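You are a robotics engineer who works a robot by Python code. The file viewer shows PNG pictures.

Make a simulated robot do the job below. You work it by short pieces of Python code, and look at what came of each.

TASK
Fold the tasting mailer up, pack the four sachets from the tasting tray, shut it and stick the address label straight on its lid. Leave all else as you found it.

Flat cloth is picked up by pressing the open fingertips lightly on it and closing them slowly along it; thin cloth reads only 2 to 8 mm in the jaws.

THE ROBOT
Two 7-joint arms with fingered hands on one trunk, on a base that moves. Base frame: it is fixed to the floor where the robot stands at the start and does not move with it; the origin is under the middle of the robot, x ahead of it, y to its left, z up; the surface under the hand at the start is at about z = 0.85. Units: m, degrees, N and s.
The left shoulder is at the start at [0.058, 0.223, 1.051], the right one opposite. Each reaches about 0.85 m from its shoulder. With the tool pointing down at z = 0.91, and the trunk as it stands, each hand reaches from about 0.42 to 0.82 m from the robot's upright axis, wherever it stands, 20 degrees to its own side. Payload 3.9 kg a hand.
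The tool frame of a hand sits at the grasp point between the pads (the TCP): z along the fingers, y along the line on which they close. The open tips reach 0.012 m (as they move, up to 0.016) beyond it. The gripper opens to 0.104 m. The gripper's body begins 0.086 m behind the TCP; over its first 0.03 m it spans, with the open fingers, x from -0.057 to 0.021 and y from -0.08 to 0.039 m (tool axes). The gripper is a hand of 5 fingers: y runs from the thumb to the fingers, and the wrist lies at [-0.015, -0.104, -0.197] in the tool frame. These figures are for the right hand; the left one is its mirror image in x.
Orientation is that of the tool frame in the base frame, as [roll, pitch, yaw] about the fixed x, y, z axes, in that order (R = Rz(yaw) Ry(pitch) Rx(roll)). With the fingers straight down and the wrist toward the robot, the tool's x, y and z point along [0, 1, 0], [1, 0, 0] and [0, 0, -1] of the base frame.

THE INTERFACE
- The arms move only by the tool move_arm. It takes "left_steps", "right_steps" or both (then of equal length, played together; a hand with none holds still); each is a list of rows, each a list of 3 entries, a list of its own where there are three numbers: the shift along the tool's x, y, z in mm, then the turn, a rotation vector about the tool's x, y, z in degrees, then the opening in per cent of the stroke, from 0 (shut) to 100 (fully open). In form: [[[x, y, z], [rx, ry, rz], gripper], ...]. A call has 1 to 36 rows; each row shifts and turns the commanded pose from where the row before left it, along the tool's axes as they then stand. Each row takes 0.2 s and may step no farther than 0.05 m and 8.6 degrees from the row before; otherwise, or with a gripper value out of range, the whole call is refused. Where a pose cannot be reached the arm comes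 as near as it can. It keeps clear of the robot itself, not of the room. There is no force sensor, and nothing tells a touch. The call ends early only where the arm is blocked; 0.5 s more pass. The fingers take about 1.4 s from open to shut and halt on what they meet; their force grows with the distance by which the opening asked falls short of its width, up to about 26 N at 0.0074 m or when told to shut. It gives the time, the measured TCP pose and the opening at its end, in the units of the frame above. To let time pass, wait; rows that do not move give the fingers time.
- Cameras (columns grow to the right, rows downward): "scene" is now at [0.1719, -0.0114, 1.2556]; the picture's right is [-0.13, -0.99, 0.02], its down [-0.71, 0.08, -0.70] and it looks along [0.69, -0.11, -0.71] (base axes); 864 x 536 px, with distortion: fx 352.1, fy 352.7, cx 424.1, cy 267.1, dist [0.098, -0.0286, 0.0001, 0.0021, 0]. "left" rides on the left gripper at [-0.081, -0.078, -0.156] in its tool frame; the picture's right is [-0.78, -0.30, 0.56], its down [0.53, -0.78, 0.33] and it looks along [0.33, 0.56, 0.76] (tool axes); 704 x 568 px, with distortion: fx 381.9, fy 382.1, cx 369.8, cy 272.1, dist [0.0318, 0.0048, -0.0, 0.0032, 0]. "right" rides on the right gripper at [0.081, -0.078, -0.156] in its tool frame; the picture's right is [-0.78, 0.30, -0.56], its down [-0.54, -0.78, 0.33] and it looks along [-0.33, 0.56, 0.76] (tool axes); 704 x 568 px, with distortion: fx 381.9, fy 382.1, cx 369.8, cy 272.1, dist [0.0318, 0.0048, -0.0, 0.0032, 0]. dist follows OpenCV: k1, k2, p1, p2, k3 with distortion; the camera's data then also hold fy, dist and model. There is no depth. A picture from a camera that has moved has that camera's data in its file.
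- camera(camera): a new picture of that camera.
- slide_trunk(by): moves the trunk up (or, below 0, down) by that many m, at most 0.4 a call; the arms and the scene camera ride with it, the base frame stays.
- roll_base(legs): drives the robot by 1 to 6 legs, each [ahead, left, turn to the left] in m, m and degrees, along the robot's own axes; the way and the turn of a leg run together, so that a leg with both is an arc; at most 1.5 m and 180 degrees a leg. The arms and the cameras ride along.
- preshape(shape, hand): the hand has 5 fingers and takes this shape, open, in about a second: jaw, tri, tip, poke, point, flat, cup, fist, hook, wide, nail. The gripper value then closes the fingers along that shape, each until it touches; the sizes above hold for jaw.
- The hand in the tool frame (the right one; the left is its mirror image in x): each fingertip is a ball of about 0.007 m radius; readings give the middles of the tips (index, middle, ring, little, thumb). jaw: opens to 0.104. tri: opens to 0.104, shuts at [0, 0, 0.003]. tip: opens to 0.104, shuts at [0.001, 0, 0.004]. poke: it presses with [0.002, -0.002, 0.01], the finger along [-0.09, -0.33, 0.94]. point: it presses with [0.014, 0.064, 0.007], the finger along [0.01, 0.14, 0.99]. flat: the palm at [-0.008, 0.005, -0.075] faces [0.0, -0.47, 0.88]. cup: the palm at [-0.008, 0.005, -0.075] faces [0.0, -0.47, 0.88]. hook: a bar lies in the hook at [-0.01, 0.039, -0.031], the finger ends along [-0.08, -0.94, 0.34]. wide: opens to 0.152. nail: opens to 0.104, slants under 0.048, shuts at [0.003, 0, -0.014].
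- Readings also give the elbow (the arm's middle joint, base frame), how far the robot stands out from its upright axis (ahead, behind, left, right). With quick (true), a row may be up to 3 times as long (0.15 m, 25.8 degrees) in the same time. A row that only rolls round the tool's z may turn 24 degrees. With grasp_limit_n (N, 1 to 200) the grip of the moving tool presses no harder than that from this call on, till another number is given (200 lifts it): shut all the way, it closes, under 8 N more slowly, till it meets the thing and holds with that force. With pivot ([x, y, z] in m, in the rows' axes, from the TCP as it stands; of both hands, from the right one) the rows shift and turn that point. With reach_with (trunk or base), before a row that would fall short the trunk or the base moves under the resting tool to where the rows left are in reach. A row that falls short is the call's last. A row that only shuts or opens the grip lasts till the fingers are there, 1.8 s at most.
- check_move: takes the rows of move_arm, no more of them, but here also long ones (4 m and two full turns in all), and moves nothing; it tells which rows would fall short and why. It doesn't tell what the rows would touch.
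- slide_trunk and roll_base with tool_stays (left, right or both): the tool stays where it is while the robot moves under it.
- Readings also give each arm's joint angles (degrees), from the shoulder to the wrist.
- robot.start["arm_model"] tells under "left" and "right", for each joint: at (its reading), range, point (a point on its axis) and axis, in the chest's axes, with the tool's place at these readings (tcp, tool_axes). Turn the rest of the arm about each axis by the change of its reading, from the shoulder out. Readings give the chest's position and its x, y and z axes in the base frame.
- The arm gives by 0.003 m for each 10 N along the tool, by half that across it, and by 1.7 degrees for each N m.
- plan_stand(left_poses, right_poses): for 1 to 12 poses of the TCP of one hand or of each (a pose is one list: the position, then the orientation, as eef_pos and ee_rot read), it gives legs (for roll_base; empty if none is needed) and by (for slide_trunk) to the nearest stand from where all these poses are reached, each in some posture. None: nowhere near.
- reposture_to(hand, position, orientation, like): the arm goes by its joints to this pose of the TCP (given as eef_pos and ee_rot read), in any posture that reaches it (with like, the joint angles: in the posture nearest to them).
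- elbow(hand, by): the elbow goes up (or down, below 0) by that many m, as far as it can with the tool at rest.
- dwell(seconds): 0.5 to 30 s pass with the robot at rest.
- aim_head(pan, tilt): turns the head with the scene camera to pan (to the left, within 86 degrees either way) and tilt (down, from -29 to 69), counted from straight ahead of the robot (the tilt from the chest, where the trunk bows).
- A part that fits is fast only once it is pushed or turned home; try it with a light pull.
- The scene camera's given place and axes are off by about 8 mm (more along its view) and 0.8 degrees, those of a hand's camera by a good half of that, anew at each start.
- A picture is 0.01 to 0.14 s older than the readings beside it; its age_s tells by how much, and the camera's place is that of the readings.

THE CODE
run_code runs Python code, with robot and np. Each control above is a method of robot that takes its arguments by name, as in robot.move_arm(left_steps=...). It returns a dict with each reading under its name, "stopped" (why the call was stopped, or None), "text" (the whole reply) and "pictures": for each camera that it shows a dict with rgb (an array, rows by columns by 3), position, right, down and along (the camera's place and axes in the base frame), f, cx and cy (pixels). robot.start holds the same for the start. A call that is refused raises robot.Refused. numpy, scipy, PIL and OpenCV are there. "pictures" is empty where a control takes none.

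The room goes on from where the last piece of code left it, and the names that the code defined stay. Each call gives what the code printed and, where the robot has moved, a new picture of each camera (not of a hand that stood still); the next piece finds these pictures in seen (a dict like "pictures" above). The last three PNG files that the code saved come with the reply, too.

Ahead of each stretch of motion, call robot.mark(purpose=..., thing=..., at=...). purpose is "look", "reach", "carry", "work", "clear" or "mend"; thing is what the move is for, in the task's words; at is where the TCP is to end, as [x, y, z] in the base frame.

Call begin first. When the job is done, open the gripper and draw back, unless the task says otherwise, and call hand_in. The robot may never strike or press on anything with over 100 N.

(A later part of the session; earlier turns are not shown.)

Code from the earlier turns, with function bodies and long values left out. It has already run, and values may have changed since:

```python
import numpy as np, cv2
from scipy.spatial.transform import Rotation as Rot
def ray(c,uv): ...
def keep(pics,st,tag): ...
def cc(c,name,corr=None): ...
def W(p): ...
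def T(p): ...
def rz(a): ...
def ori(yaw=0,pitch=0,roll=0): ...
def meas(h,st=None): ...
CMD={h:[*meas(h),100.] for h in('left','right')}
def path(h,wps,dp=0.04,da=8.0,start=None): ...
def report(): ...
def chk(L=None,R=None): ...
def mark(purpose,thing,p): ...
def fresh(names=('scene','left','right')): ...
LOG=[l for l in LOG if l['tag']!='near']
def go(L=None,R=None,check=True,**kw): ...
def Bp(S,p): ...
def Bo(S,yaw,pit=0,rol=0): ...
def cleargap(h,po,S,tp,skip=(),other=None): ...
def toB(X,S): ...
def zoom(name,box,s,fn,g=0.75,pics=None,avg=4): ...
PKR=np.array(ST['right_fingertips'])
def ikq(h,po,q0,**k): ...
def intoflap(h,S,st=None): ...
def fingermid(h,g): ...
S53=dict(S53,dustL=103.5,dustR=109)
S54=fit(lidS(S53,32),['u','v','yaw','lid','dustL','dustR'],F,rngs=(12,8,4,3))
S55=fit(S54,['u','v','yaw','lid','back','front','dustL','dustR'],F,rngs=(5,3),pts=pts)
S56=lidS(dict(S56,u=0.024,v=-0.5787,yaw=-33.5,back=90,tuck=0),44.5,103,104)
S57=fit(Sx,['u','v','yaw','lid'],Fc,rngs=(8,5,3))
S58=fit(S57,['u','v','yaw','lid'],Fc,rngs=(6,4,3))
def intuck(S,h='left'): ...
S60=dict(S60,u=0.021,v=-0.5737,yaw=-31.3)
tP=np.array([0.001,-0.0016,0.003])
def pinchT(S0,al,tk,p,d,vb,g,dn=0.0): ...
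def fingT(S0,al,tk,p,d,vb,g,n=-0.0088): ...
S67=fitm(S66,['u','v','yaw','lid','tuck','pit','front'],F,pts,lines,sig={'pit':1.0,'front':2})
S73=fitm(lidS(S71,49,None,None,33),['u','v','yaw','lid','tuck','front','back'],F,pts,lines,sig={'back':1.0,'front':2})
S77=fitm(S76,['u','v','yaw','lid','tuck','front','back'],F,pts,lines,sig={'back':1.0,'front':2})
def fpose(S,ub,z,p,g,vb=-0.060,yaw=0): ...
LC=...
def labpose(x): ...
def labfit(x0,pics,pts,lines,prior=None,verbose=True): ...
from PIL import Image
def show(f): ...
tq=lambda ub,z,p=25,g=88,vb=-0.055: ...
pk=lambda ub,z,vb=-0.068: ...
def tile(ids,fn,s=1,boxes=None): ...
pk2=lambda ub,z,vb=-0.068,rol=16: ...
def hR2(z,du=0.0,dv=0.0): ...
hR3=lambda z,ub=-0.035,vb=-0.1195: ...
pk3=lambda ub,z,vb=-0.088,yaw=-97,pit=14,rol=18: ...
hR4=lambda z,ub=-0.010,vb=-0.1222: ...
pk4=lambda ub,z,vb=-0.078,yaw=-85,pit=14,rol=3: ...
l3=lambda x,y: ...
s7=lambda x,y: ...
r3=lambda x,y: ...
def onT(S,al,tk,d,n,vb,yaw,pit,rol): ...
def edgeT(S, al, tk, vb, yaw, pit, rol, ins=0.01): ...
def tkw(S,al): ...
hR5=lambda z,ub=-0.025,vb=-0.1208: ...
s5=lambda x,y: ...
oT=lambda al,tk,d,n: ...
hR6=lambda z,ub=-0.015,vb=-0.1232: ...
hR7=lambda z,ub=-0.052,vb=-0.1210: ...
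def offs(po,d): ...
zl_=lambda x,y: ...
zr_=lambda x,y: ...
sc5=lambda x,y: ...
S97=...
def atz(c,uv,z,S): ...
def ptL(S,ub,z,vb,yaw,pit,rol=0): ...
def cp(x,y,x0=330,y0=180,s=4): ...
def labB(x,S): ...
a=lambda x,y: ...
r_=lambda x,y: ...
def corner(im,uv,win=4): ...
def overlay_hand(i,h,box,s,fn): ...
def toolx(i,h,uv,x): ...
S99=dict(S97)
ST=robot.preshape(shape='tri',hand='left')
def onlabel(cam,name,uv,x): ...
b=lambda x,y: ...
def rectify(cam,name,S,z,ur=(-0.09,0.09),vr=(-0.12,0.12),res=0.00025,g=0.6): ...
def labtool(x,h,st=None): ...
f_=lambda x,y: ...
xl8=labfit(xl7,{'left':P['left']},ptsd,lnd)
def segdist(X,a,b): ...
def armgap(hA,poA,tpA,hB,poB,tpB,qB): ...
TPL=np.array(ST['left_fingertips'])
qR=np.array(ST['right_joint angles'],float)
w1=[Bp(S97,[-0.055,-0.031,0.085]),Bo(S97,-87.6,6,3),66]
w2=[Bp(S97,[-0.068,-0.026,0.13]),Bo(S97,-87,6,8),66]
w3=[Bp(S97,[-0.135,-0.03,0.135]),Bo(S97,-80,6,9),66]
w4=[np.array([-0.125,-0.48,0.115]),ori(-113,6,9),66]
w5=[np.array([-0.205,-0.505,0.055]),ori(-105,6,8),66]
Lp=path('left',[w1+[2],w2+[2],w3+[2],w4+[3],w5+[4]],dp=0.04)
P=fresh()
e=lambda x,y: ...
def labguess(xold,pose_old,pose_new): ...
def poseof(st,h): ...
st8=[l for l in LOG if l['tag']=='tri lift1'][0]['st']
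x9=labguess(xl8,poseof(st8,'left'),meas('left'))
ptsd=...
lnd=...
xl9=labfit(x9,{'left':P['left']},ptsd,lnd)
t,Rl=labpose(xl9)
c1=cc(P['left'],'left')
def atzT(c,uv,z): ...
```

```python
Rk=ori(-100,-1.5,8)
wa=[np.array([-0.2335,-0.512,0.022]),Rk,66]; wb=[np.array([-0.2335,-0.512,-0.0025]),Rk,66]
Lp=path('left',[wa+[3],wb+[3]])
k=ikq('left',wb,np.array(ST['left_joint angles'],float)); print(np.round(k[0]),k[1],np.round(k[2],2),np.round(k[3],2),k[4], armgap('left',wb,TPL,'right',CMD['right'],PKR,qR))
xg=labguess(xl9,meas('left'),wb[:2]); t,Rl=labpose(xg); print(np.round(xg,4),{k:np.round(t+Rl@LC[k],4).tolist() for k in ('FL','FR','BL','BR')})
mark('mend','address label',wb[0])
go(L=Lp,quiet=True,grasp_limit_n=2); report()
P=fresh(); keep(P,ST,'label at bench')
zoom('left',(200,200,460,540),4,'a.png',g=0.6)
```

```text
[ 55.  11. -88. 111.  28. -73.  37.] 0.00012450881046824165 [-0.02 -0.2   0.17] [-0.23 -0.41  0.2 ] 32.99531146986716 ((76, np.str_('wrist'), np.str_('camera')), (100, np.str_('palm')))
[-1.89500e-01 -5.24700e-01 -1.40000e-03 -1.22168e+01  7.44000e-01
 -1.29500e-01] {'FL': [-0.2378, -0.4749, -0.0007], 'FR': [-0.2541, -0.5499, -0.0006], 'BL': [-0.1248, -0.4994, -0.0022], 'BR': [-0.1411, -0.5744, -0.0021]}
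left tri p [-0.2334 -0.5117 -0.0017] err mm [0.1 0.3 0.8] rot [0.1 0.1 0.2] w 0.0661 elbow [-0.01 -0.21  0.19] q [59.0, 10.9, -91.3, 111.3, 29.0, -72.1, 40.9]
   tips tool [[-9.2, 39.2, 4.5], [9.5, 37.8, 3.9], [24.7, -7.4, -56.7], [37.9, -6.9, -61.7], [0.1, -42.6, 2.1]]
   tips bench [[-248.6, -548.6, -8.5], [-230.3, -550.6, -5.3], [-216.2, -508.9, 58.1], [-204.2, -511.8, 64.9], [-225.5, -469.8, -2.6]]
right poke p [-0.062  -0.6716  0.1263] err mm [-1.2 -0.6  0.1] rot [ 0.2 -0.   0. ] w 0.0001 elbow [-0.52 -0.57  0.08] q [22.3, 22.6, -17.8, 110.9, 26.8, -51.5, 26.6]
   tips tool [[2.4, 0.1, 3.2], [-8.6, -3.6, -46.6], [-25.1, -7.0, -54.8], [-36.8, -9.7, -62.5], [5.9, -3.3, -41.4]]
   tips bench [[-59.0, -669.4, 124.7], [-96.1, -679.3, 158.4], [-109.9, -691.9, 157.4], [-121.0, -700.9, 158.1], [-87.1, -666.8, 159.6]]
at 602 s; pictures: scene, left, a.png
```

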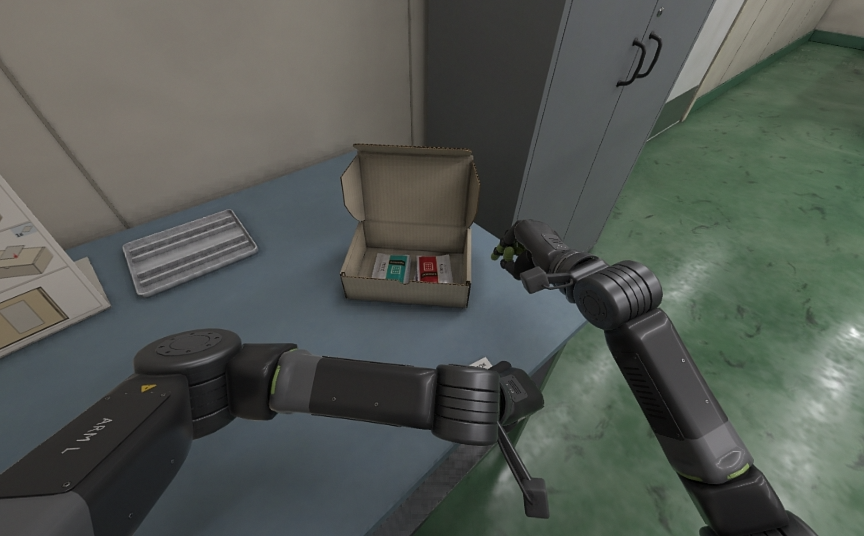

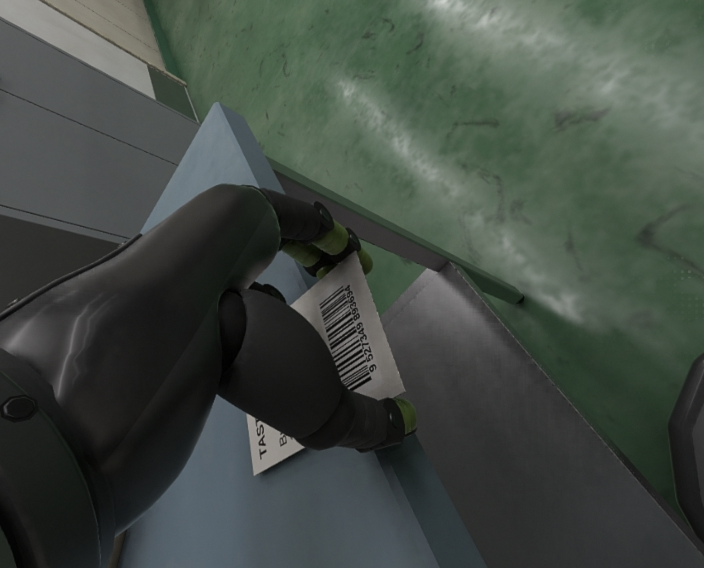

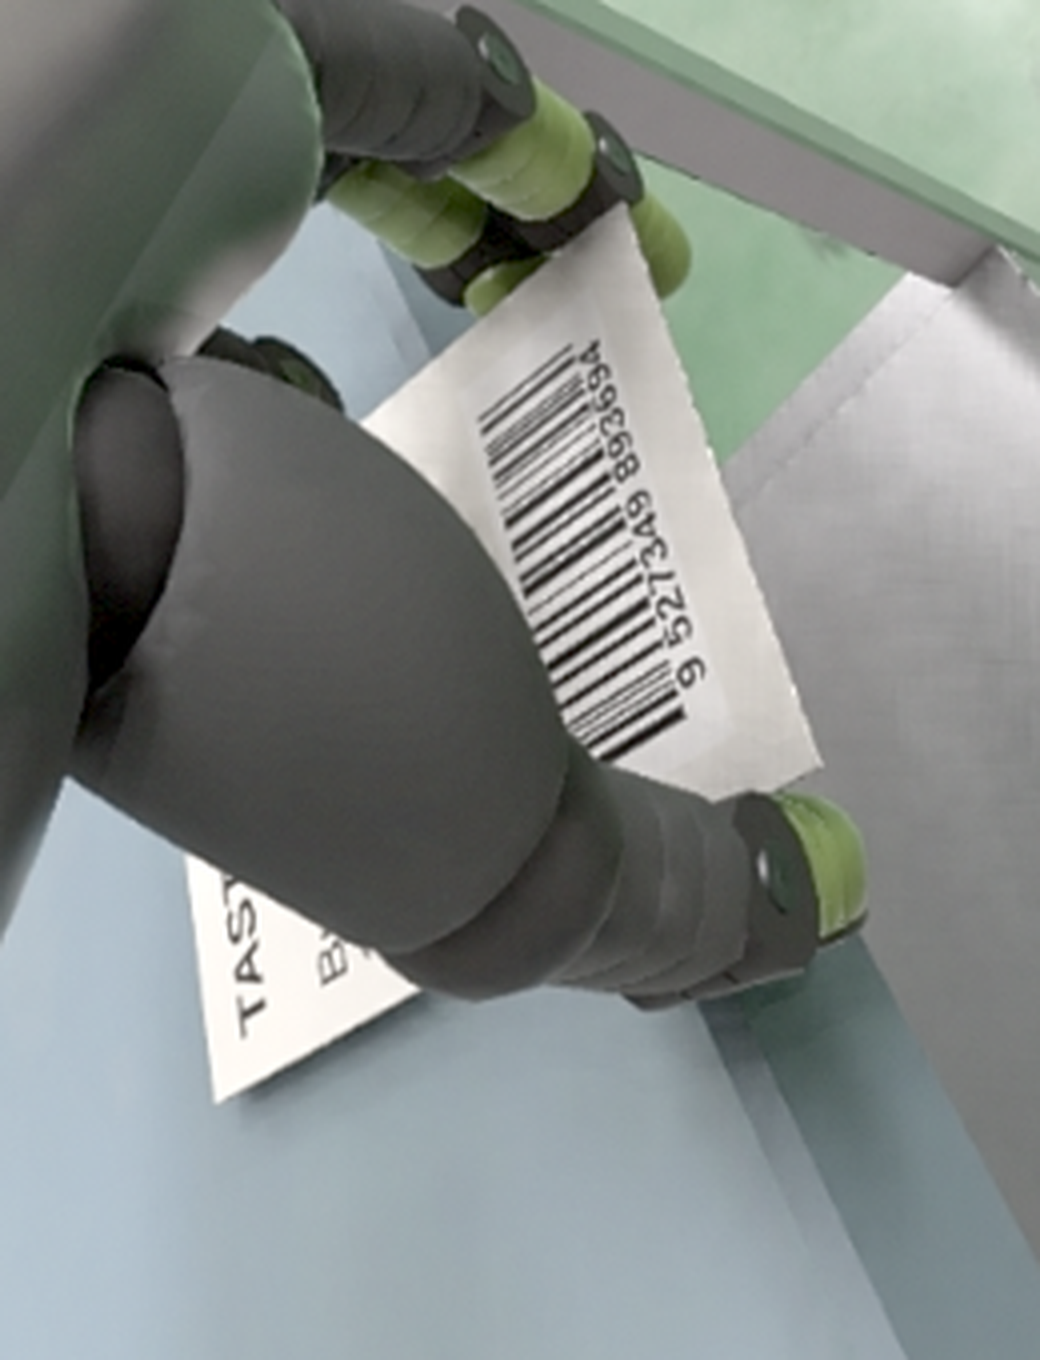

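```python
wc=np.array([-0.2338,-0.512,-0.0052])
mark('clear','address label',wc+[0,0,0.04])
go(L=[[wc,Rk,66],[wc,Rk,78],[wc,Rk,92],[wc+[-0.001,0,0.012],Rk,92],[wc+[-0.001,0,0.04],Rk,92]],quiet=True); report()
P=fresh(); keep(P,ST,'label parked')
zoom('left',(200,200,460,540),4,'a.png',g=0.6)
```

```text
left tri p [-0.2346 -0.5114  0.0368] err mm [0.2 0.6 2. ] rot [0.1 0.  0.2] w 0.097 elbow [-0.   -0.21  0.2 ] q [62.0, 10.3, -87.8, 114.6, 33.2, -76.7, 40.8]
   tips tool [[-9.2, 54.9, 3.6], [9.6, 55.3, 3.9], [25.1, -7.6, -55.8], [37.3, -8.7, -60.9], [-0.6, -55.5, 3.6]]
   tips bench [[-252.7, -563.8, 30.4], [-234.4, -567.5, 32.7], [-216.7, -508.5, 95.7], [-205.4, -509.6, 102.5], [-224.9, -456.7, 34.7]]
right poke p [-0.0619 -0.6717  0.1263] err mm [-1.1 -0.7  0.1] rot [ 0.2 -0.   0. ] w 0.0001 elbow [-0.52 -0.57  0.08] q [22.3, 22.6, -17.8, 110.9, 26.8, -51.4, 26.6]
   tips tool [[2.4, 0.1, 3.2], [-8.6, -3.6, -46.6], [-25.1, -7.0, -54.8], [-36.8, -9.7, -62.5], [5.9, -3.3, -41.4]]
   tips bench [[-59.0, -669.5, 124.7], [-96.1, -679.4, 158.4], [-109.9, -692.0, 157.4], [-121.0, -700.9, 158.1], [-87.0, -666.9, 159.6]]
at 604 s; pictures: scene, left, a.png
```

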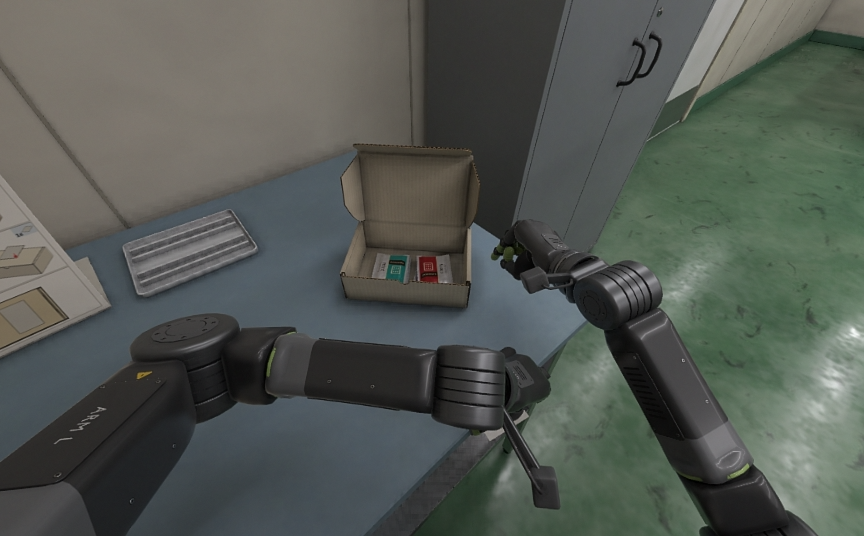

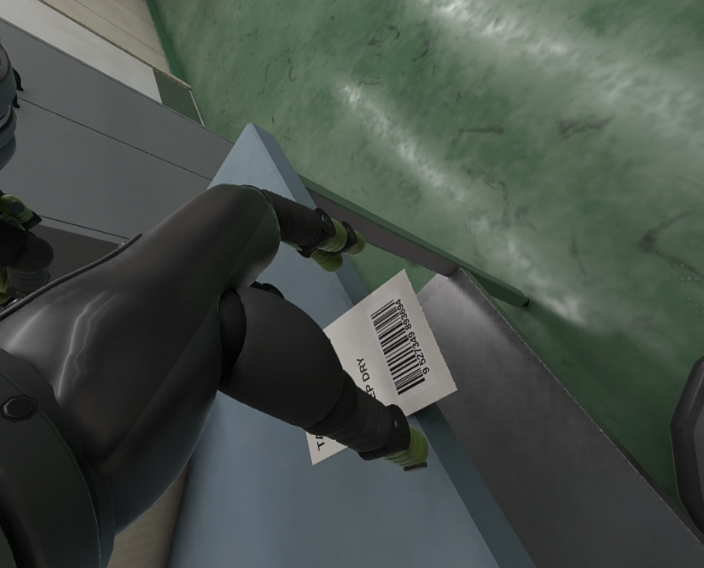

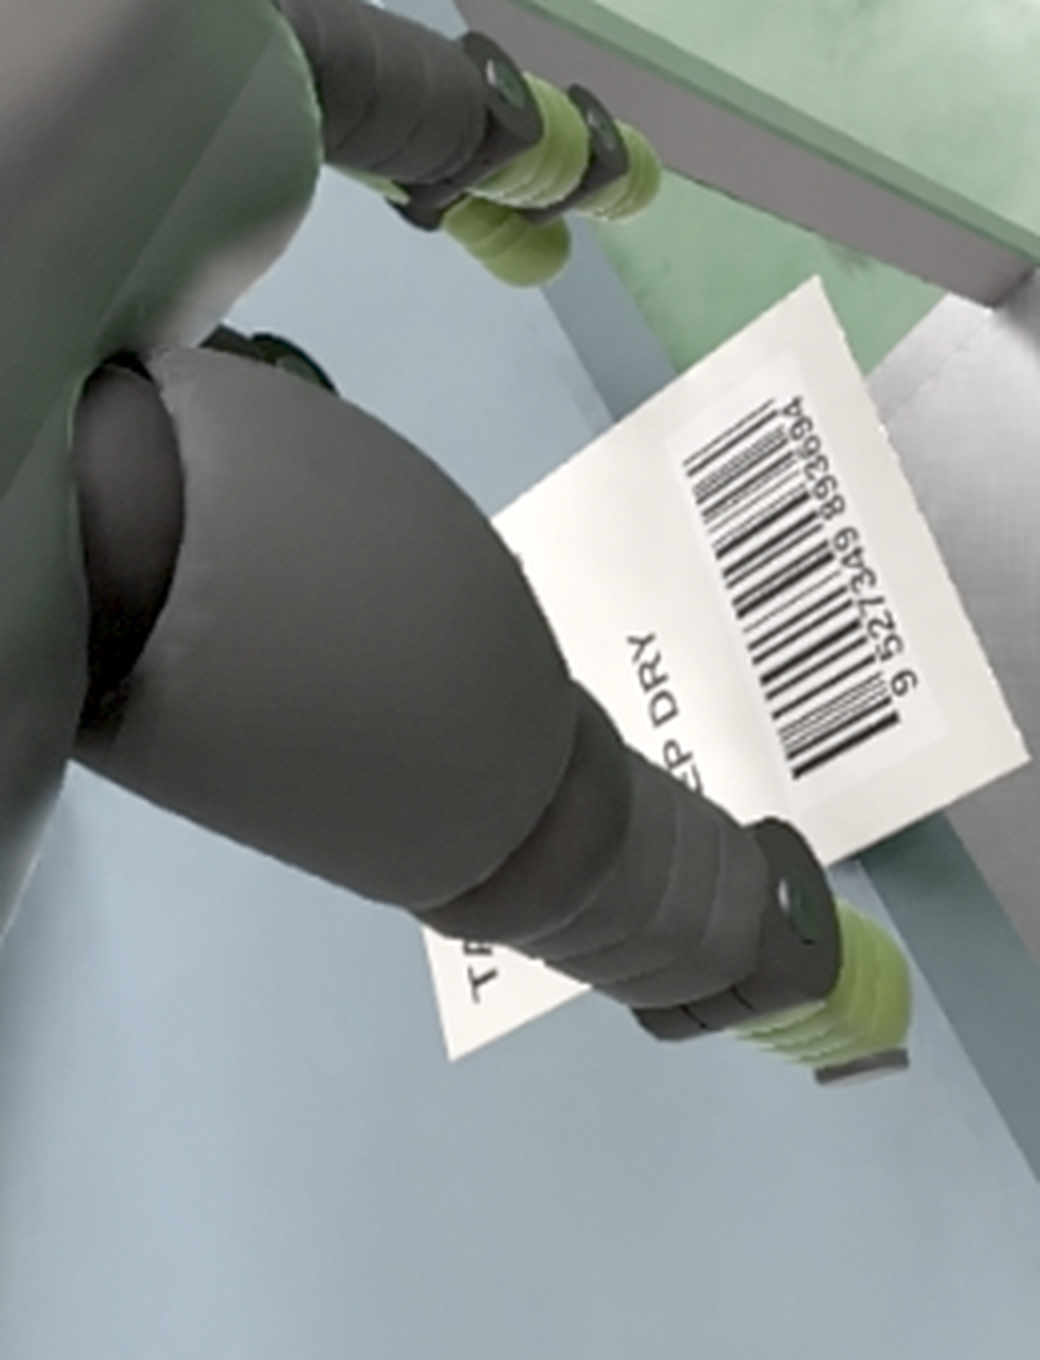

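```python
c1=cc(P['left'],'left'); e=lambda x,y:cp(x,y,200,200,4)
LP={k:atzT(c1,uv,0.0005) for k,uv in [('FR',e(818,275)),('FL',e(1031,759)),('BL',e(452,1062))]}
print({k:np.round(v,4) for k,v in LP.items()},np.linalg.norm(LP['FR']-LP['FL']),np.linalg.norm(LP['BL']-LP['FL']))
xpark=labfit(xg,{'left':P['left']},[('left','FR',e(818,275)),('left','FL',e(1031,759)),('left','BL',e(452,1062)),('left','cTR',e(684,464)),('left','cBR',e(775,400)),('left','cTL',e(796,779)),('left','cBL',e(901,719))],[('left','BR','FR',e(495,518))])
PARK=dict(pose=[wc.copy(),Rk.copy()],cam=P['left'],st=ST)
names=[k for k in globals() if k[0]=='S' and k[1:].isdigit()]
for k in names[-40:]:
    s=globals()[k]
    if isinstance(s,dict) and 'yaw' in s: print(k,{a:round(float(s[a]),3) for a in ('u','v','yaw','back','lid','tuck','dustL','dustR')})
for i in (105,108,111,114,117,120,123,126,129,132):
    st=LOG[i]['st']; print(LOG[i]['tag'],st['robot x, y, heading'],st['chest position'],st['left_joint angles'],st['right_joint angles'],st['left_gripper_width'],st['right_gripper_width'])
print(ST['robot x, y, heading'],ST['chest position'])
```

```text
{'FR': array([-2.558e-01, -5.465e-01,  5.000e-04]), 'FL': array([-0.2407, -0.4728,  0.0005]), 'BL': array([-0.1301, -0.4957,  0.0005])} 0.07520899554168697 0.11293407127983067
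[-1.90100e-01 -5.23400e-01 -3.60000e-03 -1.16325e+01 -1.54600e-01
 -4.62900e-01] [-0.1 -0.   0.3 -0.2  0.1 -0.   0.3  0.  -0.2  0.  -0.7 -0.5  0.2  0.7
 -0.1] sd [7.000e-04 6.000e-04 1.100e-03 3.093e-01 7.161e-01 7.844e-01]
S54 {'u': 0.021, 'v': -0.58, 'yaw': -31.756, 'back': 88.5, 'lid': 30.328, 'tuck': 0.0, 'dustL': 99.849, 'dustR': 102.96}
S55 {'u': 0.021, 'v': -0.579, 'yaw': -33.203, 'back': 91.482, 'lid': 26.381, 'tuck': 0.0, 'dustL': 101.103, 'dustR': 106.369}
S56 {'u': 0.024, 'v': -0.579, 'yaw': -33.5, 'back': 90.0, 'lid': 44.5, 'tuck': 0.0, 'dustL': 103.0, 'dustR': 104.0}
S57 {'u': 0.022, 'v': -0.578, 'yaw': -33.526, 'back': 90.0, 'lid': 45.259, 'tuck': 0.0, 'dustL': 89.0, 'dustR': 90.0}
S58 {'u': 0.021, 'v': -0.579, 'yaw': -32.987, 'back': 90.0, 'lid': 45.131, 'tuck': 0.0, 'dustL': 89.0, 'dustR': 90.0}
S59 {'u': 0.021, 'v': -0.574, 'yaw': -31.203, 'back': 90.0, 'lid': 44.854, 'tuck': 0.0, 'dustL': 89.0, 'dustR': 90.0}
S60 {'u': 0.021, 'v': -0.574, 'yaw': -31.3, 'back': 90.0, 'lid': 44.796, 'tuck': 0.0, 'dustL': 89.0, 'dustR': 90.0}
S61 {'u': 0.022, 'v': -0.574, 'yaw': -31.1, 'back': 90.0, 'lid': 68.6, 'tuck': 0.0, 'dustL': 89.0, 'dustR': 90.0}
S62 {'u': 0.022, 'v': -0.574, 'yaw': -31.1, 'back': 90.0, 'lid': 45.0, 'tuck': 0.0, 'dustL': 89.0, 'dustR': 90.0}
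S63 {'u': 0.022, 'v': -0.574, 'yaw': -31.1, 'back': 90.0, 'lid': 44.0, 'tuck': 16.0, 'dustL': 89.0, 'dustR': 90.0}
S64 {'u': 0.022, 'v': -0.574, 'yaw': -31.1, 'back': 90.0, 'lid': 46.0, 'tuck': 36.0, 'dustL': 89.0, 'dustR': 90.0}
S65 {'u': 0.024, 'v': -0.575, 'yaw': -31.1, 'back': 90.0, 'lid': 68.6, 'tuck': 0.0, 'dustL': 89.0, 'dustR': 90.0}
S66 {'u': 0.024, 'v': -0.575, 'yaw': -31.1, 'back': 90.0, 'lid': 44.0, 'tuck': 66.0, 'dustL': 89.0, 'dustR': 90.0}
S67 {'u': 0.03, 'v': -0.579, 'yaw': -32.856, 'back': 90.0, 'lid': 47.071, 'tuck': 57.306, 'dustL': 89.0, 'dustR': 90.0}
S68 {'u': 0.03, 'v': -0.579, 'yaw': -32.856, 'back': 90.0, 'lid': 47.071, 'tuck': 57.306, 'dustL': 89.0, 'dustR': 90.0}
S69 {'u': 0.03, 'v': -0.579, 'yaw': -32.856, 'back': 90.0, 'lid': 53.0, 'tuck': 78.0, 'dustL': 89.0, 'dustR': 90.0}
S70 {'u': 0.032, 'v': -0.581, 'yaw': -34.128, 'back': 88.873, 'lid': 64.102, 'tuck': 42.314, 'dustL': 89.0, 'dustR': 90.0}
S71 {'u': 0.032, 'v': -0.581, 'yaw': -34.128, 'back': 89.5, 'lid': 64.102, 'tuck': 42.314, 'dustL': 89.0, 'dustR': 90.0}
S72 {'u': 0.032, 'v': -0.581, 'yaw': -34.128, 'back': 89.5, 'lid': 51.5, 'tuck': 20.0, 'dustL': 89.0, 'dustR': 90.0}
S73 {'u': 0.036, 'v': -0.58, 'yaw': -31.574, 'back': 88.702, 'lid': 50.239, 'tuck': 33.517, 'dustL': 89.0, 'dustR': 90.0}
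S74 {'u': 0.036, 'v': -0.58, 'yaw': -31.574, 'back': 89.5, 'lid': 49.5, 'tuck': 34.0, 'dustL': 89.0, 'dustR': 90.0}
S75 {'u': 0.037, 'v': -0.577, 'yaw': -31.574, 'back': 89.5, 'lid': 49.5, 'tuck': 34.0, 'dustL': 89.0, 'dustR': 90.0}
S76 {'u': 0.037, 'v': -0.577, 'yaw': -31.574, 'back': 89.5, 'lid': 60.5, 'tuck': 101.0, 'dustL': 89.0, 'dustR': 90.0}
S77 {'u': 0.043, 'v': -0.578, 'yaw': -32.095, 'back': 87.482, 'lid': 62.528, 'tuck': 95.11, 'dustL': 89.0, 'dustR': 90.0}
S78 {'u': 0.043, 'v': -0.578, 'yaw': -32.095, 'back': 87.482, 'lid': 72.518, 'tuck': 93.0, 'dustL': 89.0, 'dustR': 90.0}
S79 {'u': 0.043, 'v': -0.578, 'yaw': -32.095, 'back': 87.482, 'lid': 92.518, 'tuck': 86.0, 'dustL': 89.0, 'dustR': 90.0}
S80 {'u': 0.043, 'v': -0.578, 'yaw': -32.095, 'back': 87.482, 'lid': 93.518, 'tuck': 85.0, 'dustL': 89.0, 'dustR': 90.0}
S81 {'u': 0.044, 'v': -0.579, 'yaw': -31.854, 'back': 86.503, 'lid': 95.021, 'tuck': 85.0, 'dustL': 89.0, 'dustR': 90.0}
S82 {'u': 0.044, 'v': -0.579, 'yaw': -31.854, 'back': 86.503, 'lid': 95.021, 'tuck': 83.0, 'dustL': 88.0, 'dustR': 88.0}
S83 {'u': 0.044, 'v': -0.577, 'yaw': -32.153, 'back': 86.503, 'lid': 95.021, 'tuck': 83.0, 'dustL': 88.0, 'dustR': 88.0}
S90 {'u': 0.059, 'v': -0.584, 'yaw': -36.06, 'back': 85.695, 'lid': 92.341, 'tuck': 83.283, 'dustL': 88.0, 'dustR': 88.0}
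S91 {'u': 0.072, 'v': -0.59, 'yaw': -39.915, 'back': 85.64, 'lid': 91.535, 'tuck': 83.256, 'dustL': 88.0, 'dustR': 88.0}
S92 {'u': 0.076, 'v': -0.592, 'yaw': -39.962, 'back': 85.373, 'lid': 91.68, 'tuck': 83.256, 'dustL': 88.0, 'dustR': 88.0}
S93 {'u': 0.084, 'v': -0.594, 'yaw': -41.214, 'back': 85.811, 'lid': 82.248, 'tuck': 85.454, 'dustL': 88.0, 'dustR': 88.0}
S94 {'u': 0.086, 'v': -0.594, 'yaw': -41.935, 'back': 86.145, 'lid': 81.588, 'tuck': 82.38, 'dustL': 88.0, 'dustR': 88.0}
S95 {'u': 0.089, 'v': -0.596, 'yaw': -42.773, 'back': 87.043, 'lid': 79.817, 'tuck': 89.476, 'dustL': 88.0, 'dustR': 88.0}
S96 {'u': 0.094, 'v': -0.599, 'yaw': -45.197, 'back': 86.705, 'lid': 64.689, 'tuck': 69.623, 'dustL': 88.0, 'dustR': 88.0}
S97 {'u': 0.097, 'v': -0.597, 'yaw': -46.405, 'back': 83.76, 'lid': -2.508, 'tuck': 61.233, 'dustL': 72.212, 'dustR': 77.39}
S98 {'u': 0.097, 'v': -0.593, 'yaw': -46.653, 'back': 83.76, 'lid': -2.508, 'tuck': 61.233, 'dustL': 72.212, 'dustR': 77.39}
S99 {'u': 0.099, 'v': -0.598, 'yaw': -46.405, 'back': 83.76, 'lid': -2.508, 'tuck': 61.233, 'dustL': 72.212, 'dustR': 77.39}
square [0.0241, -0.0404, -54.9] [0.0065, -0.0189, 1.2084] [70.7, 94.9, -77.4, 121.5, 112.7, -48.1, -40.2] [30.3, 84.2, -27.4, 120.4, 102.7, -39.0, -19.5] 0.0636 0.0976
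preflap [0.0241, -0.0404, -54.9] [0.0091, -0.0224, 1.2074] [80.7, 32.0, -74.1, 41.0, 130.1, -46.0, 9.6] [72.1, 25.1, -35.0, 34.1, 96.7, -60.6, 9.1] 0.0477 0.0473
flapspinched [0.0241, -0.0404, -54.9] [0.0103, -0.023, 1.2065] [79.0, 30.8, -74.5, 44.3, 128.6, -41.9, 11.2] [69.1, 25.0, -38.6, 40.3, 97.7, -55.4, 12.6] 0.0002 0.0001
flaps62 [0.0241, -0.0404, -54.9] [0.0072, -0.021, 1.209] [47.9, 19.1, -36.0, 95.5, 1.8, -75.0, 115.3] [52.7, 26.5, -45.4, 95.9, 5.2, -74.4, 124.3] 0.0002 0.0001
flaps98 [0.0241, -0.0405, -54.9] [0.0091, -0.0222, 1.2096] [43.3, 13.4, -30.6, 98.4, 3.5, -76.1, 127.1] [57.6, 4.6, -50.9, 80.0, -20.0, -105.2, 145.8] 0.021 0.0001
flaps100 [0.0241, -0.0404, -54.9] [0.009, -0.0219, 1.2084] [44.7, 11.8, -33.7, 97.4, -0.9, -79.1, 132.3] [56.4, 7.3, -50.5, 84.0, -17.9, -102.0, 143.2] 0.0182 0.0001
lid32 [0.0241, -0.0404, -54.9] [0.0072, -0.0215, 1.2078] [32.4, 15.8, -36.9, 109.1, -10.7, -74.6, 138.6] [44.7, 12.6, -55.9, 97.3, -29.3, -102.0, 153.4] 0.0183 0.0002
lid44 [0.0241, -0.0405, -54.9] [0.007, -0.0217, 1.2078] [28.1, 16.4, -37.5, 110.5, -12.8, -73.6, 139.9] [37.4, 12.7, -56.5, 97.5, -38.7, -97.8, 159.1] 0.0201 0.0001
leftout [0.0241, -0.0404, -54.9] [0.0092, -0.0199, 1.2087] [34.1, 38.5, -32.9, 124.7, 15.7, -77.1, 116.1] [34.4, 13.2, -52.9, 98.9, -40.5, -95.0, 156.7] 0.0287 0.0001
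overtuck [0.0241, -0.0404, -54.9] [0.0083, -0.0212, 1.2075] [82.3, 12.0, -65.1, 94.3, 42.2, -97.3, 63.0] [34.5, 13.2, -52.9, 99.0, -40.6, -95.3, 156.3] 0.0307 0.0001
[0.0979, -0.0605, -61.8] [0.0833, -0.0408, 1.2092]
at 604 s; pictures: none, as the robot has not moved
```

```python
def br(im,g=0.7): return np.clip(255*(im/255.)**g,0,255).astype(np.uint8)
rows=[]
for i in (108,111,114,117):
    sc=LOG[i]['cam']['rgb'][40:380,230:650]; sc=np.array(Image.fromarray(sc).resize((527,426)))
    rows.append(np.hstack([br(sc)]+[br(np.array(Image.fromarray(LOG[i+k]['cam']['rgb']).resize((528,426)))) for k in (1,2)]))
Image.fromarray(np.vstack(rows)).save('a.png')
rows=[]
for i in (120,123,126,129):
    sc=LOG[i]['cam']['rgb'][40:380,230:650]; sc=np.array(Image.fromarray(sc).resize((527,426)))
    rows.append(np.hstack([br(sc)]+[br(np.array(Image.fromarray(LOG[i+k]['cam']['rgb']).resize((528,426)))) for k in (1,2)]))
Image.fromarray(np.vstack(rows)).save('b.png')
```

```text
at 604 s; pictures: a.png, b.png
```

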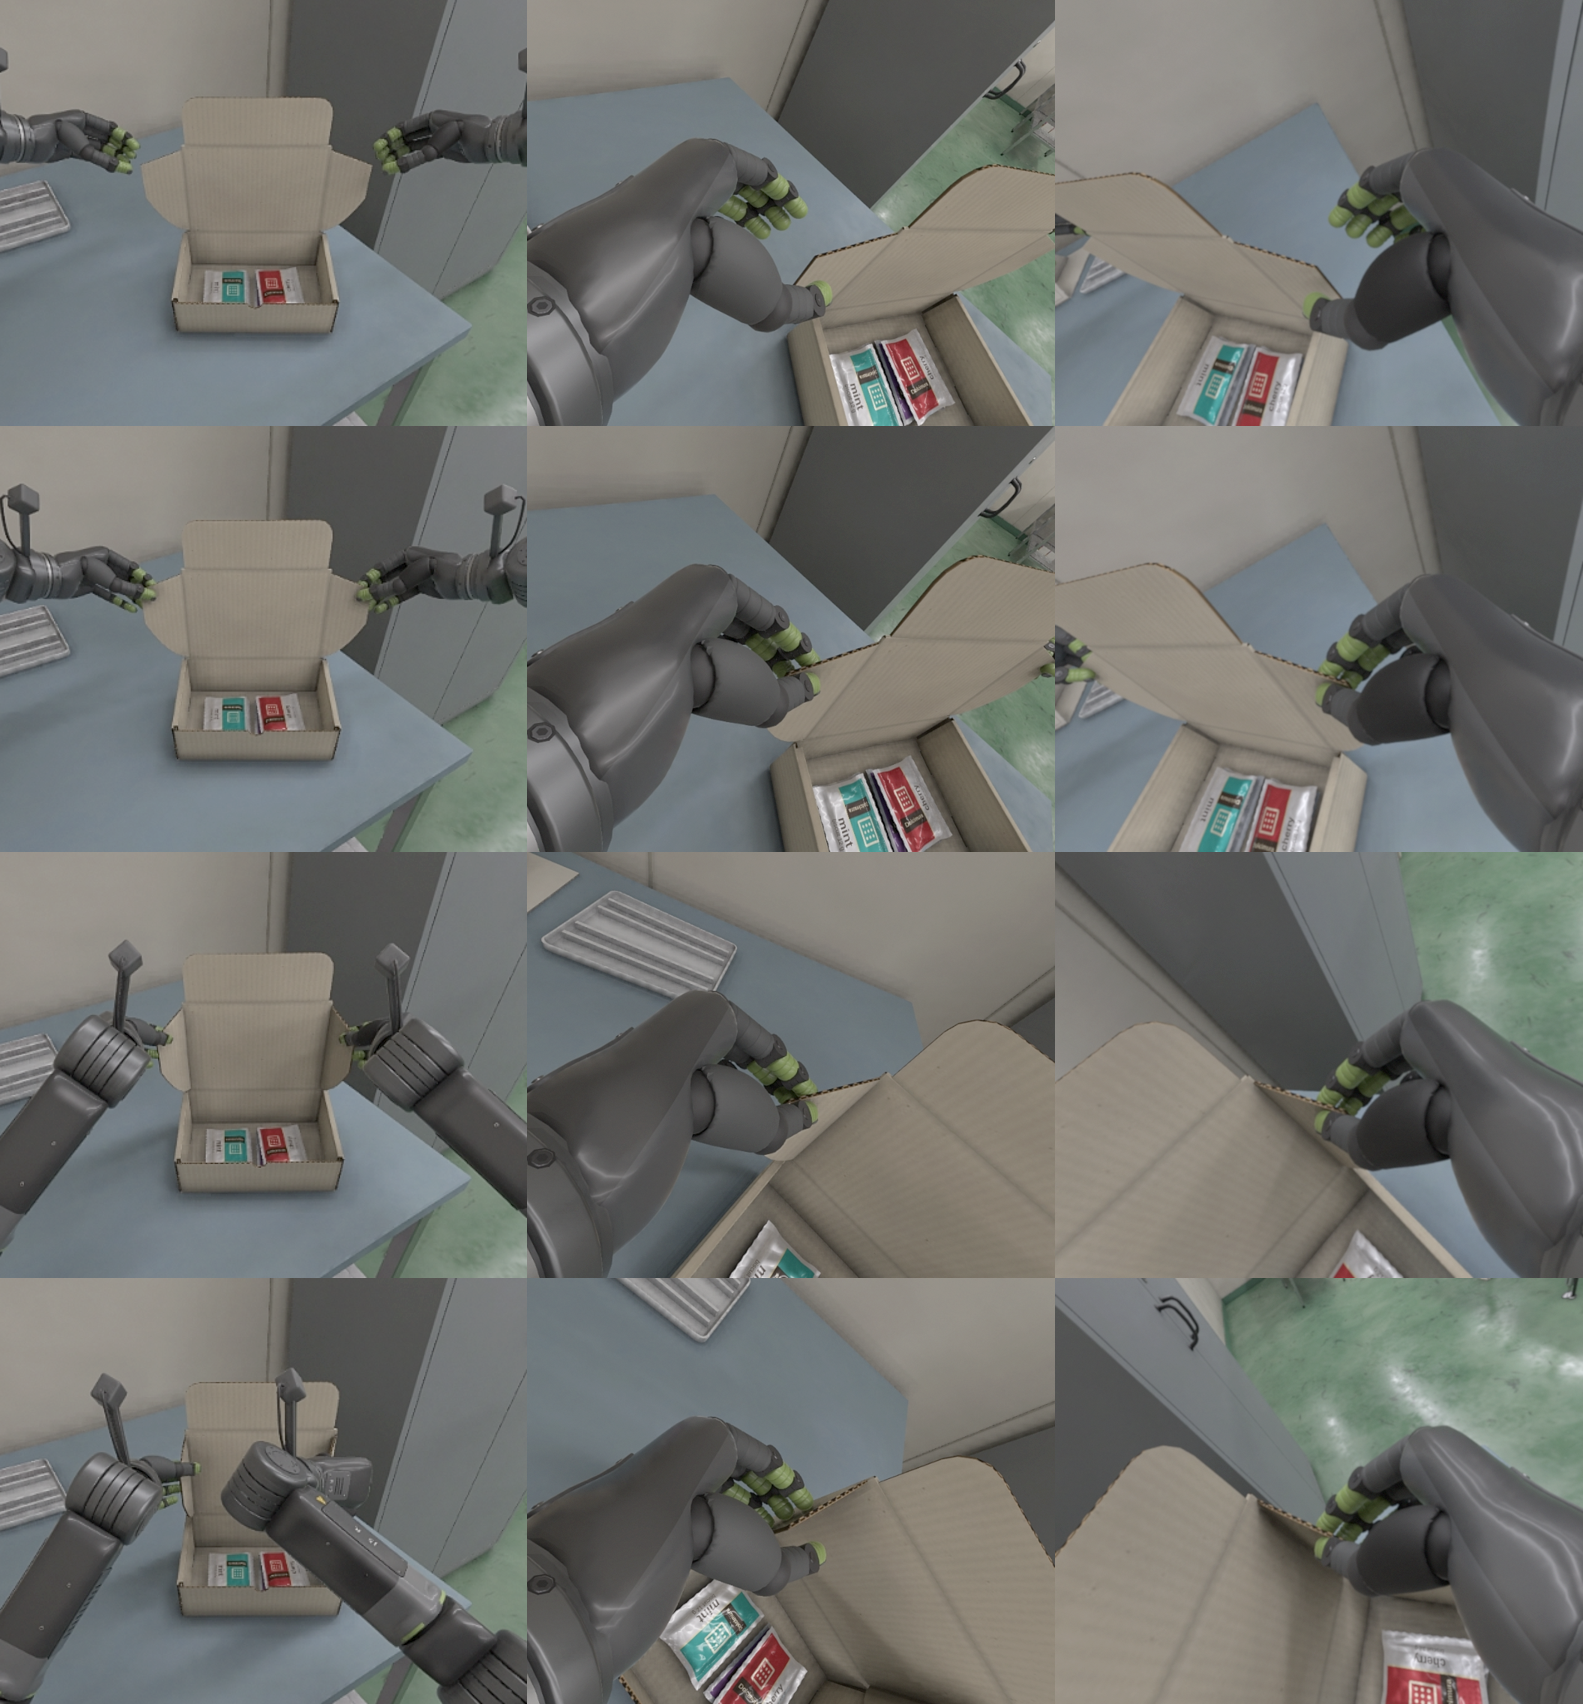

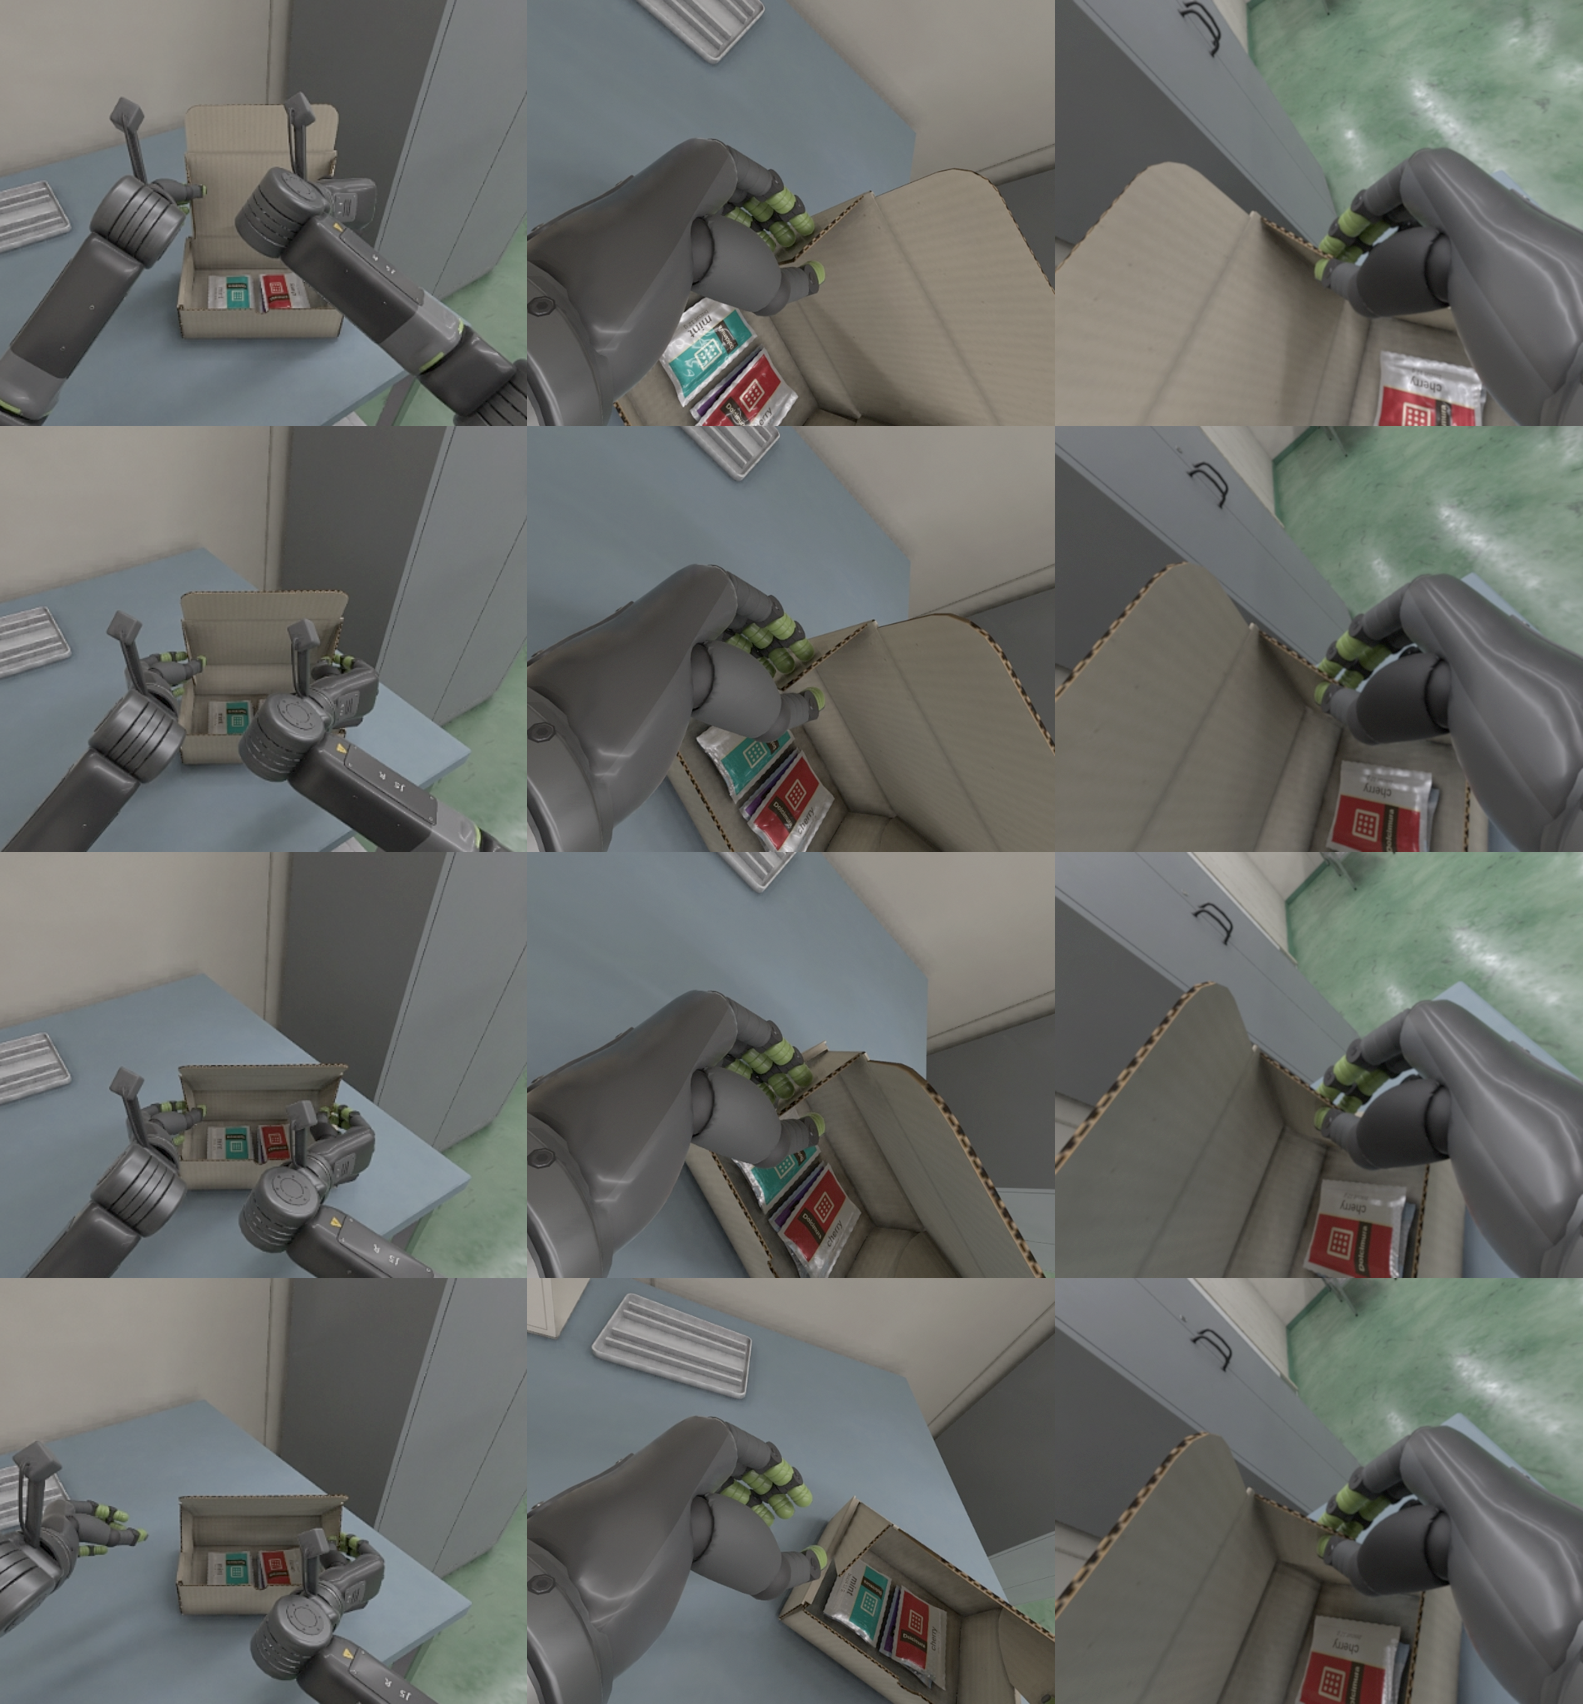

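```python
for k in LC: LC[k]=LC[k]*0.978
seen_tags=[]
for i in range(132,len(LOG)):
    if LOG[i]['name']=='scene' or LOG[i]['tag']!=LOG[i-1]['tag']:
        st=LOG[i]['st']; print(i,LOG[i]['name'],LOG[i]['tag'],st['time_s'],st['left_shape'],st['left_gripper_width'],st['right_shape'],st['right_gripper_width'])
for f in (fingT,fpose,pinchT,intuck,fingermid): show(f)
```

```text
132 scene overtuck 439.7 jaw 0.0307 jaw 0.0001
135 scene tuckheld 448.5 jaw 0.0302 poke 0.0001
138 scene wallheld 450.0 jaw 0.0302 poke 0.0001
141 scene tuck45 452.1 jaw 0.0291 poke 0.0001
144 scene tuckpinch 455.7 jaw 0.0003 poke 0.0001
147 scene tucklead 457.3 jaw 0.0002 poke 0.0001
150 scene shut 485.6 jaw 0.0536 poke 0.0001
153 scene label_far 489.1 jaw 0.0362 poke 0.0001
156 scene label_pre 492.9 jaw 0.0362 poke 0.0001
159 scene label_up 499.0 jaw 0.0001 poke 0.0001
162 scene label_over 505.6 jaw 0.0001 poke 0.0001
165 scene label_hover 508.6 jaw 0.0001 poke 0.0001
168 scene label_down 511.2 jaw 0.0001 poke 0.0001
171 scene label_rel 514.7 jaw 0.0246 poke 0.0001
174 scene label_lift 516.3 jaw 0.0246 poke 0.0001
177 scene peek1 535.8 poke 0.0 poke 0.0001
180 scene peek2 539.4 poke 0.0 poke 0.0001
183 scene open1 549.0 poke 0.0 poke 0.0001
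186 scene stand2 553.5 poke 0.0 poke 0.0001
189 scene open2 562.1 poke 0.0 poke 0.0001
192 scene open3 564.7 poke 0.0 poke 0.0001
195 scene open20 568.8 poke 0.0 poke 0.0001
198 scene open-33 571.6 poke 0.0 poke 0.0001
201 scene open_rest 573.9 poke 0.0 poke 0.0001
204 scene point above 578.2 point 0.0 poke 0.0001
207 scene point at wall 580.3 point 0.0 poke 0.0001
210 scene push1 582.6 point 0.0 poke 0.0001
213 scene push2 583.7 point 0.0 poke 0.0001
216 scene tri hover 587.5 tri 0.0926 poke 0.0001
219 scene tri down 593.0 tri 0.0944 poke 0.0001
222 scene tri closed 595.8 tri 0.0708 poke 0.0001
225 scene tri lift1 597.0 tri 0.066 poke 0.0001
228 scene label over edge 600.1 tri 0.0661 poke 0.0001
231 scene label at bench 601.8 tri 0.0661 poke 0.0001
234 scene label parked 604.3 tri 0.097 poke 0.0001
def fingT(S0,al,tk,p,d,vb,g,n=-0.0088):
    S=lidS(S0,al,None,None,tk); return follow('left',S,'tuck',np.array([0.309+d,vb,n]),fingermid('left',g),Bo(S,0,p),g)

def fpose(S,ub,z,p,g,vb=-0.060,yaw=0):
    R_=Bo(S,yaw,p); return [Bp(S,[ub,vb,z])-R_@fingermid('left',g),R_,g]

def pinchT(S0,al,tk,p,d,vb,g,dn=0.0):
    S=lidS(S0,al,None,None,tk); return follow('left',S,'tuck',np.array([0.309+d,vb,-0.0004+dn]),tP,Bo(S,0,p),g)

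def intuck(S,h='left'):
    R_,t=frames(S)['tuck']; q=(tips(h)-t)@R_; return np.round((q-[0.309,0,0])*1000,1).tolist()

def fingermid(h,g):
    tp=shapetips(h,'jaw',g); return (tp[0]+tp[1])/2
at 604 s; pictures: none, as the robot has not moved
```

```python
rows=[]
for i in (135,138,141,144,147):
    sc=LOG[i]['cam']['rgb'][40:380,230:650]; sc=np.array(Image.fromarray(sc).resize((470,380)))
    rows.append(np.hstack([br(sc)]+[br(np.array(Image.fromarray(LOG[i+k]['cam']['rgb']).resize((471,380)))) for k in (1,2)]))
Image.fromarray(np.vstack(rows)).save('a.png')
for i,s in ((114,S53),(117,S54),(120,S54),(123,S55),(126,S56),(129,S57),(132,S58),(135,S60),(138,S60),(141,S67),(144,S73),(147,S77)):
    st=LOG[i]['st']
    for h in ('left','right'):
        p,R_=poseof(st,h); Rb=rz(s['yaw']).T@R_
        print(LOG[i]['tag'],h,np.round(toB(W(p),s)*1000),'x',np.round(Rb[:,0],2),'y',np.round(Rb[:,1],2),'z',np.round(Rb[:,2],2), intoflap(h,s,st)[0:5:4] if i<130 else '')
print({k:(round(float(globals()[k]['lid']+globals()[k]['back']-90),1),round(float(globals()[k]['dustL'])),round(float(globals()[k]['dustR']))) for k in ('S50','S51','S52','S53','S54','S55','S56')})
print(tP)
```

```text
flaps62 left [ 52. 145. 202.] x [-0.47  0.24 -0.85] y [ 0.57  0.82 -0.08] z [ 0.68 -0.52 -0.52] [[126.1, 16.7, -38.6], [121.9, 27.5, -33.3]]
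flaps62 right [  51. -133.  200.] x [0.47 0.24 0.85] y [ 0.52 -0.85 -0.06] z [ 0.71  0.47 -0.53] [[125.5, 17.3, -28.1], [122.0, 27.8, -23.3]]
flaps98 left [ 34. 110. 201.] x [-0.51 -0.06 -0.86] y [ 0.53  0.76 -0.37] z [ 0.68 -0.65 -0.36] [[121.1, -32.1, -5.0], [139.8, -10.6, 20.6]]
flaps98 right [  32. -102.  197.] x [ 0.5  -0.1   0.86] y [-0.08 -0.99 -0.07] z [ 0.86 -0.03 -0.51] [[129.5, -18.7, 10.8], [127.5, -12.2, 23.1]]
flaps100 left [ 36. 101. 199.] x [-0.51 -0.09 -0.86] y [ 0.48  0.8  -0.37] z [ 0.71 -0.6  -0.36] [[120.1, -28.6, 5.5], [135.7, -11.3, 28.5]]
flaps100 right [  32. -102.  198.] x [ 0.51 -0.06  0.86] y [ 0.01 -1.   -0.07] z [ 0.86  0.04 -0.51] [[128.8, -18.5, 9.4], [127.0, -12.3, 21.5]]
lid32 left [-23. 102. 164.] x [-0.41 -0.11 -0.9 ] y [ 0.5   0.81 -0.33] z [ 0.76 -0.58 -0.28] [[116.5, 35.9, -7.8], [130.2, 54.9, 15.1]]
lid32 right [ -23. -101.  158.] x [ 0.36 -0.05  0.93] y [ 0.05 -1.   -0.07] z [ 0.93  0.07 -0.35] [[118.4, 43.9, -7.9], [118.5, 51.5, 3.5]]
lid44 left [-42.  99. 134.] x [-0.44 -0.11 -0.89] y [ 0.48  0.81 -0.34] z [ 0.76 -0.58 -0.3 ] [[115.7, 39.2, -7.5], [132.9, 52.4, 16.6]]
lid44 right [ -43. -103.  127.] x [ 0.27 -0.05  0.96] y [ 0.05 -1.   -0.07] z [ 0.96  0.07 -0.27] [[120.6, 42.9, -7.5], [120.7, 51.7, 3.2]]
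leftout left [-84. 173. 188.] x [-0.44  0.33 -0.84] y [ 0.71  0.7  -0.1 ] z [ 0.55 -0.64 -0.54] [[180.3, 24.1, -70.5], [205.2, 47.2, -42.6]]
leftout right [ -43. -113.  124.] x [ 0.27 -0.05  0.96] y [ 0.06 -1.   -0.07] z [ 0.96  0.08 -0.27] [[119.3, 45.3, -6.2], [118.9, 52.2, 6.0]]
overtuck left [-82.  -5. 244.] x [0.1  0.99 0.  ] y [ 0.99 -0.1   0.08] z [ 0.08 -0.01 -1.  ] 
overtuck right [ -41. -114.  123.] x [ 0.27 -0.05  0.96] y [ 0.05 -1.   -0.06] z [ 0.96  0.07 -0.27] 
tuckheld left [-85.  -8. 234.] x [ 0.08  1.   -0.  ] y [ 0.99 -0.08  0.08] z [ 0.08 -0.01 -1.  ] 
tuckheld right [  -4. -167.  119.] x [-0.2   0.91  0.35] y [0.91 0.05 0.41] z [ 0.35  0.4  -0.84] 
wallheld left [-86.  -8. 234.] x [ 0.08  1.   -0.  ] y [ 0.99 -0.08  0.08] z [ 0.08 -0.01 -1.  ] 
wallheld right [   6. -126.   85.] x [-0.21  0.91  0.35] y [0.91 0.05 0.42] z [ 0.36  0.4  -0.84] 
tuck45 left [-135.  -14.  154.] x [-0.03  1.    0.  ] y [0.88 0.02 0.48] z [ 0.48  0.02 -0.88] 
tuck45 right [  -2. -126.   85.] x [-0.23  0.91  0.35] y [0.91 0.07 0.42] z [ 0.35  0.41 -0.84] 
tuckpinch left [-82. -49. 227.] x [-0.01  1.    0.  ] y [0.7  0.   0.71] z [ 0.71  0.   -0.7 ] 
tuckpinch right [  -7. -129.   86.] x [-0.21  0.91  0.35] y [0.91 0.05 0.42] z [ 0.36  0.41 -0.84] 
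tucklead left [-98. -56. 218.] x [-0.    1.    0.01] y [ 0.18 -0.01  0.98] z [ 0.98  0.   -0.18] 
tucklead right [ -12. -134.   86.] x [-0.22  0.91  0.35] y [0.91 0.06 0.42] z [ 0.36  0.41 -0.84] 
{'S50': (-5.2, 3, 2), 'S51': (-7.0, 59, 66), 'S52': (-1.2, 86, 110), 'S53': (-0.7, 104, 109), 'S54': (28.8, 100, 103), 'S55': (27.9, 101, 106), 'S56': (44.5, 103, 104)}
[ 0.001  -0.0016  0.003 ]
at 604 s; pictures: a.png
```

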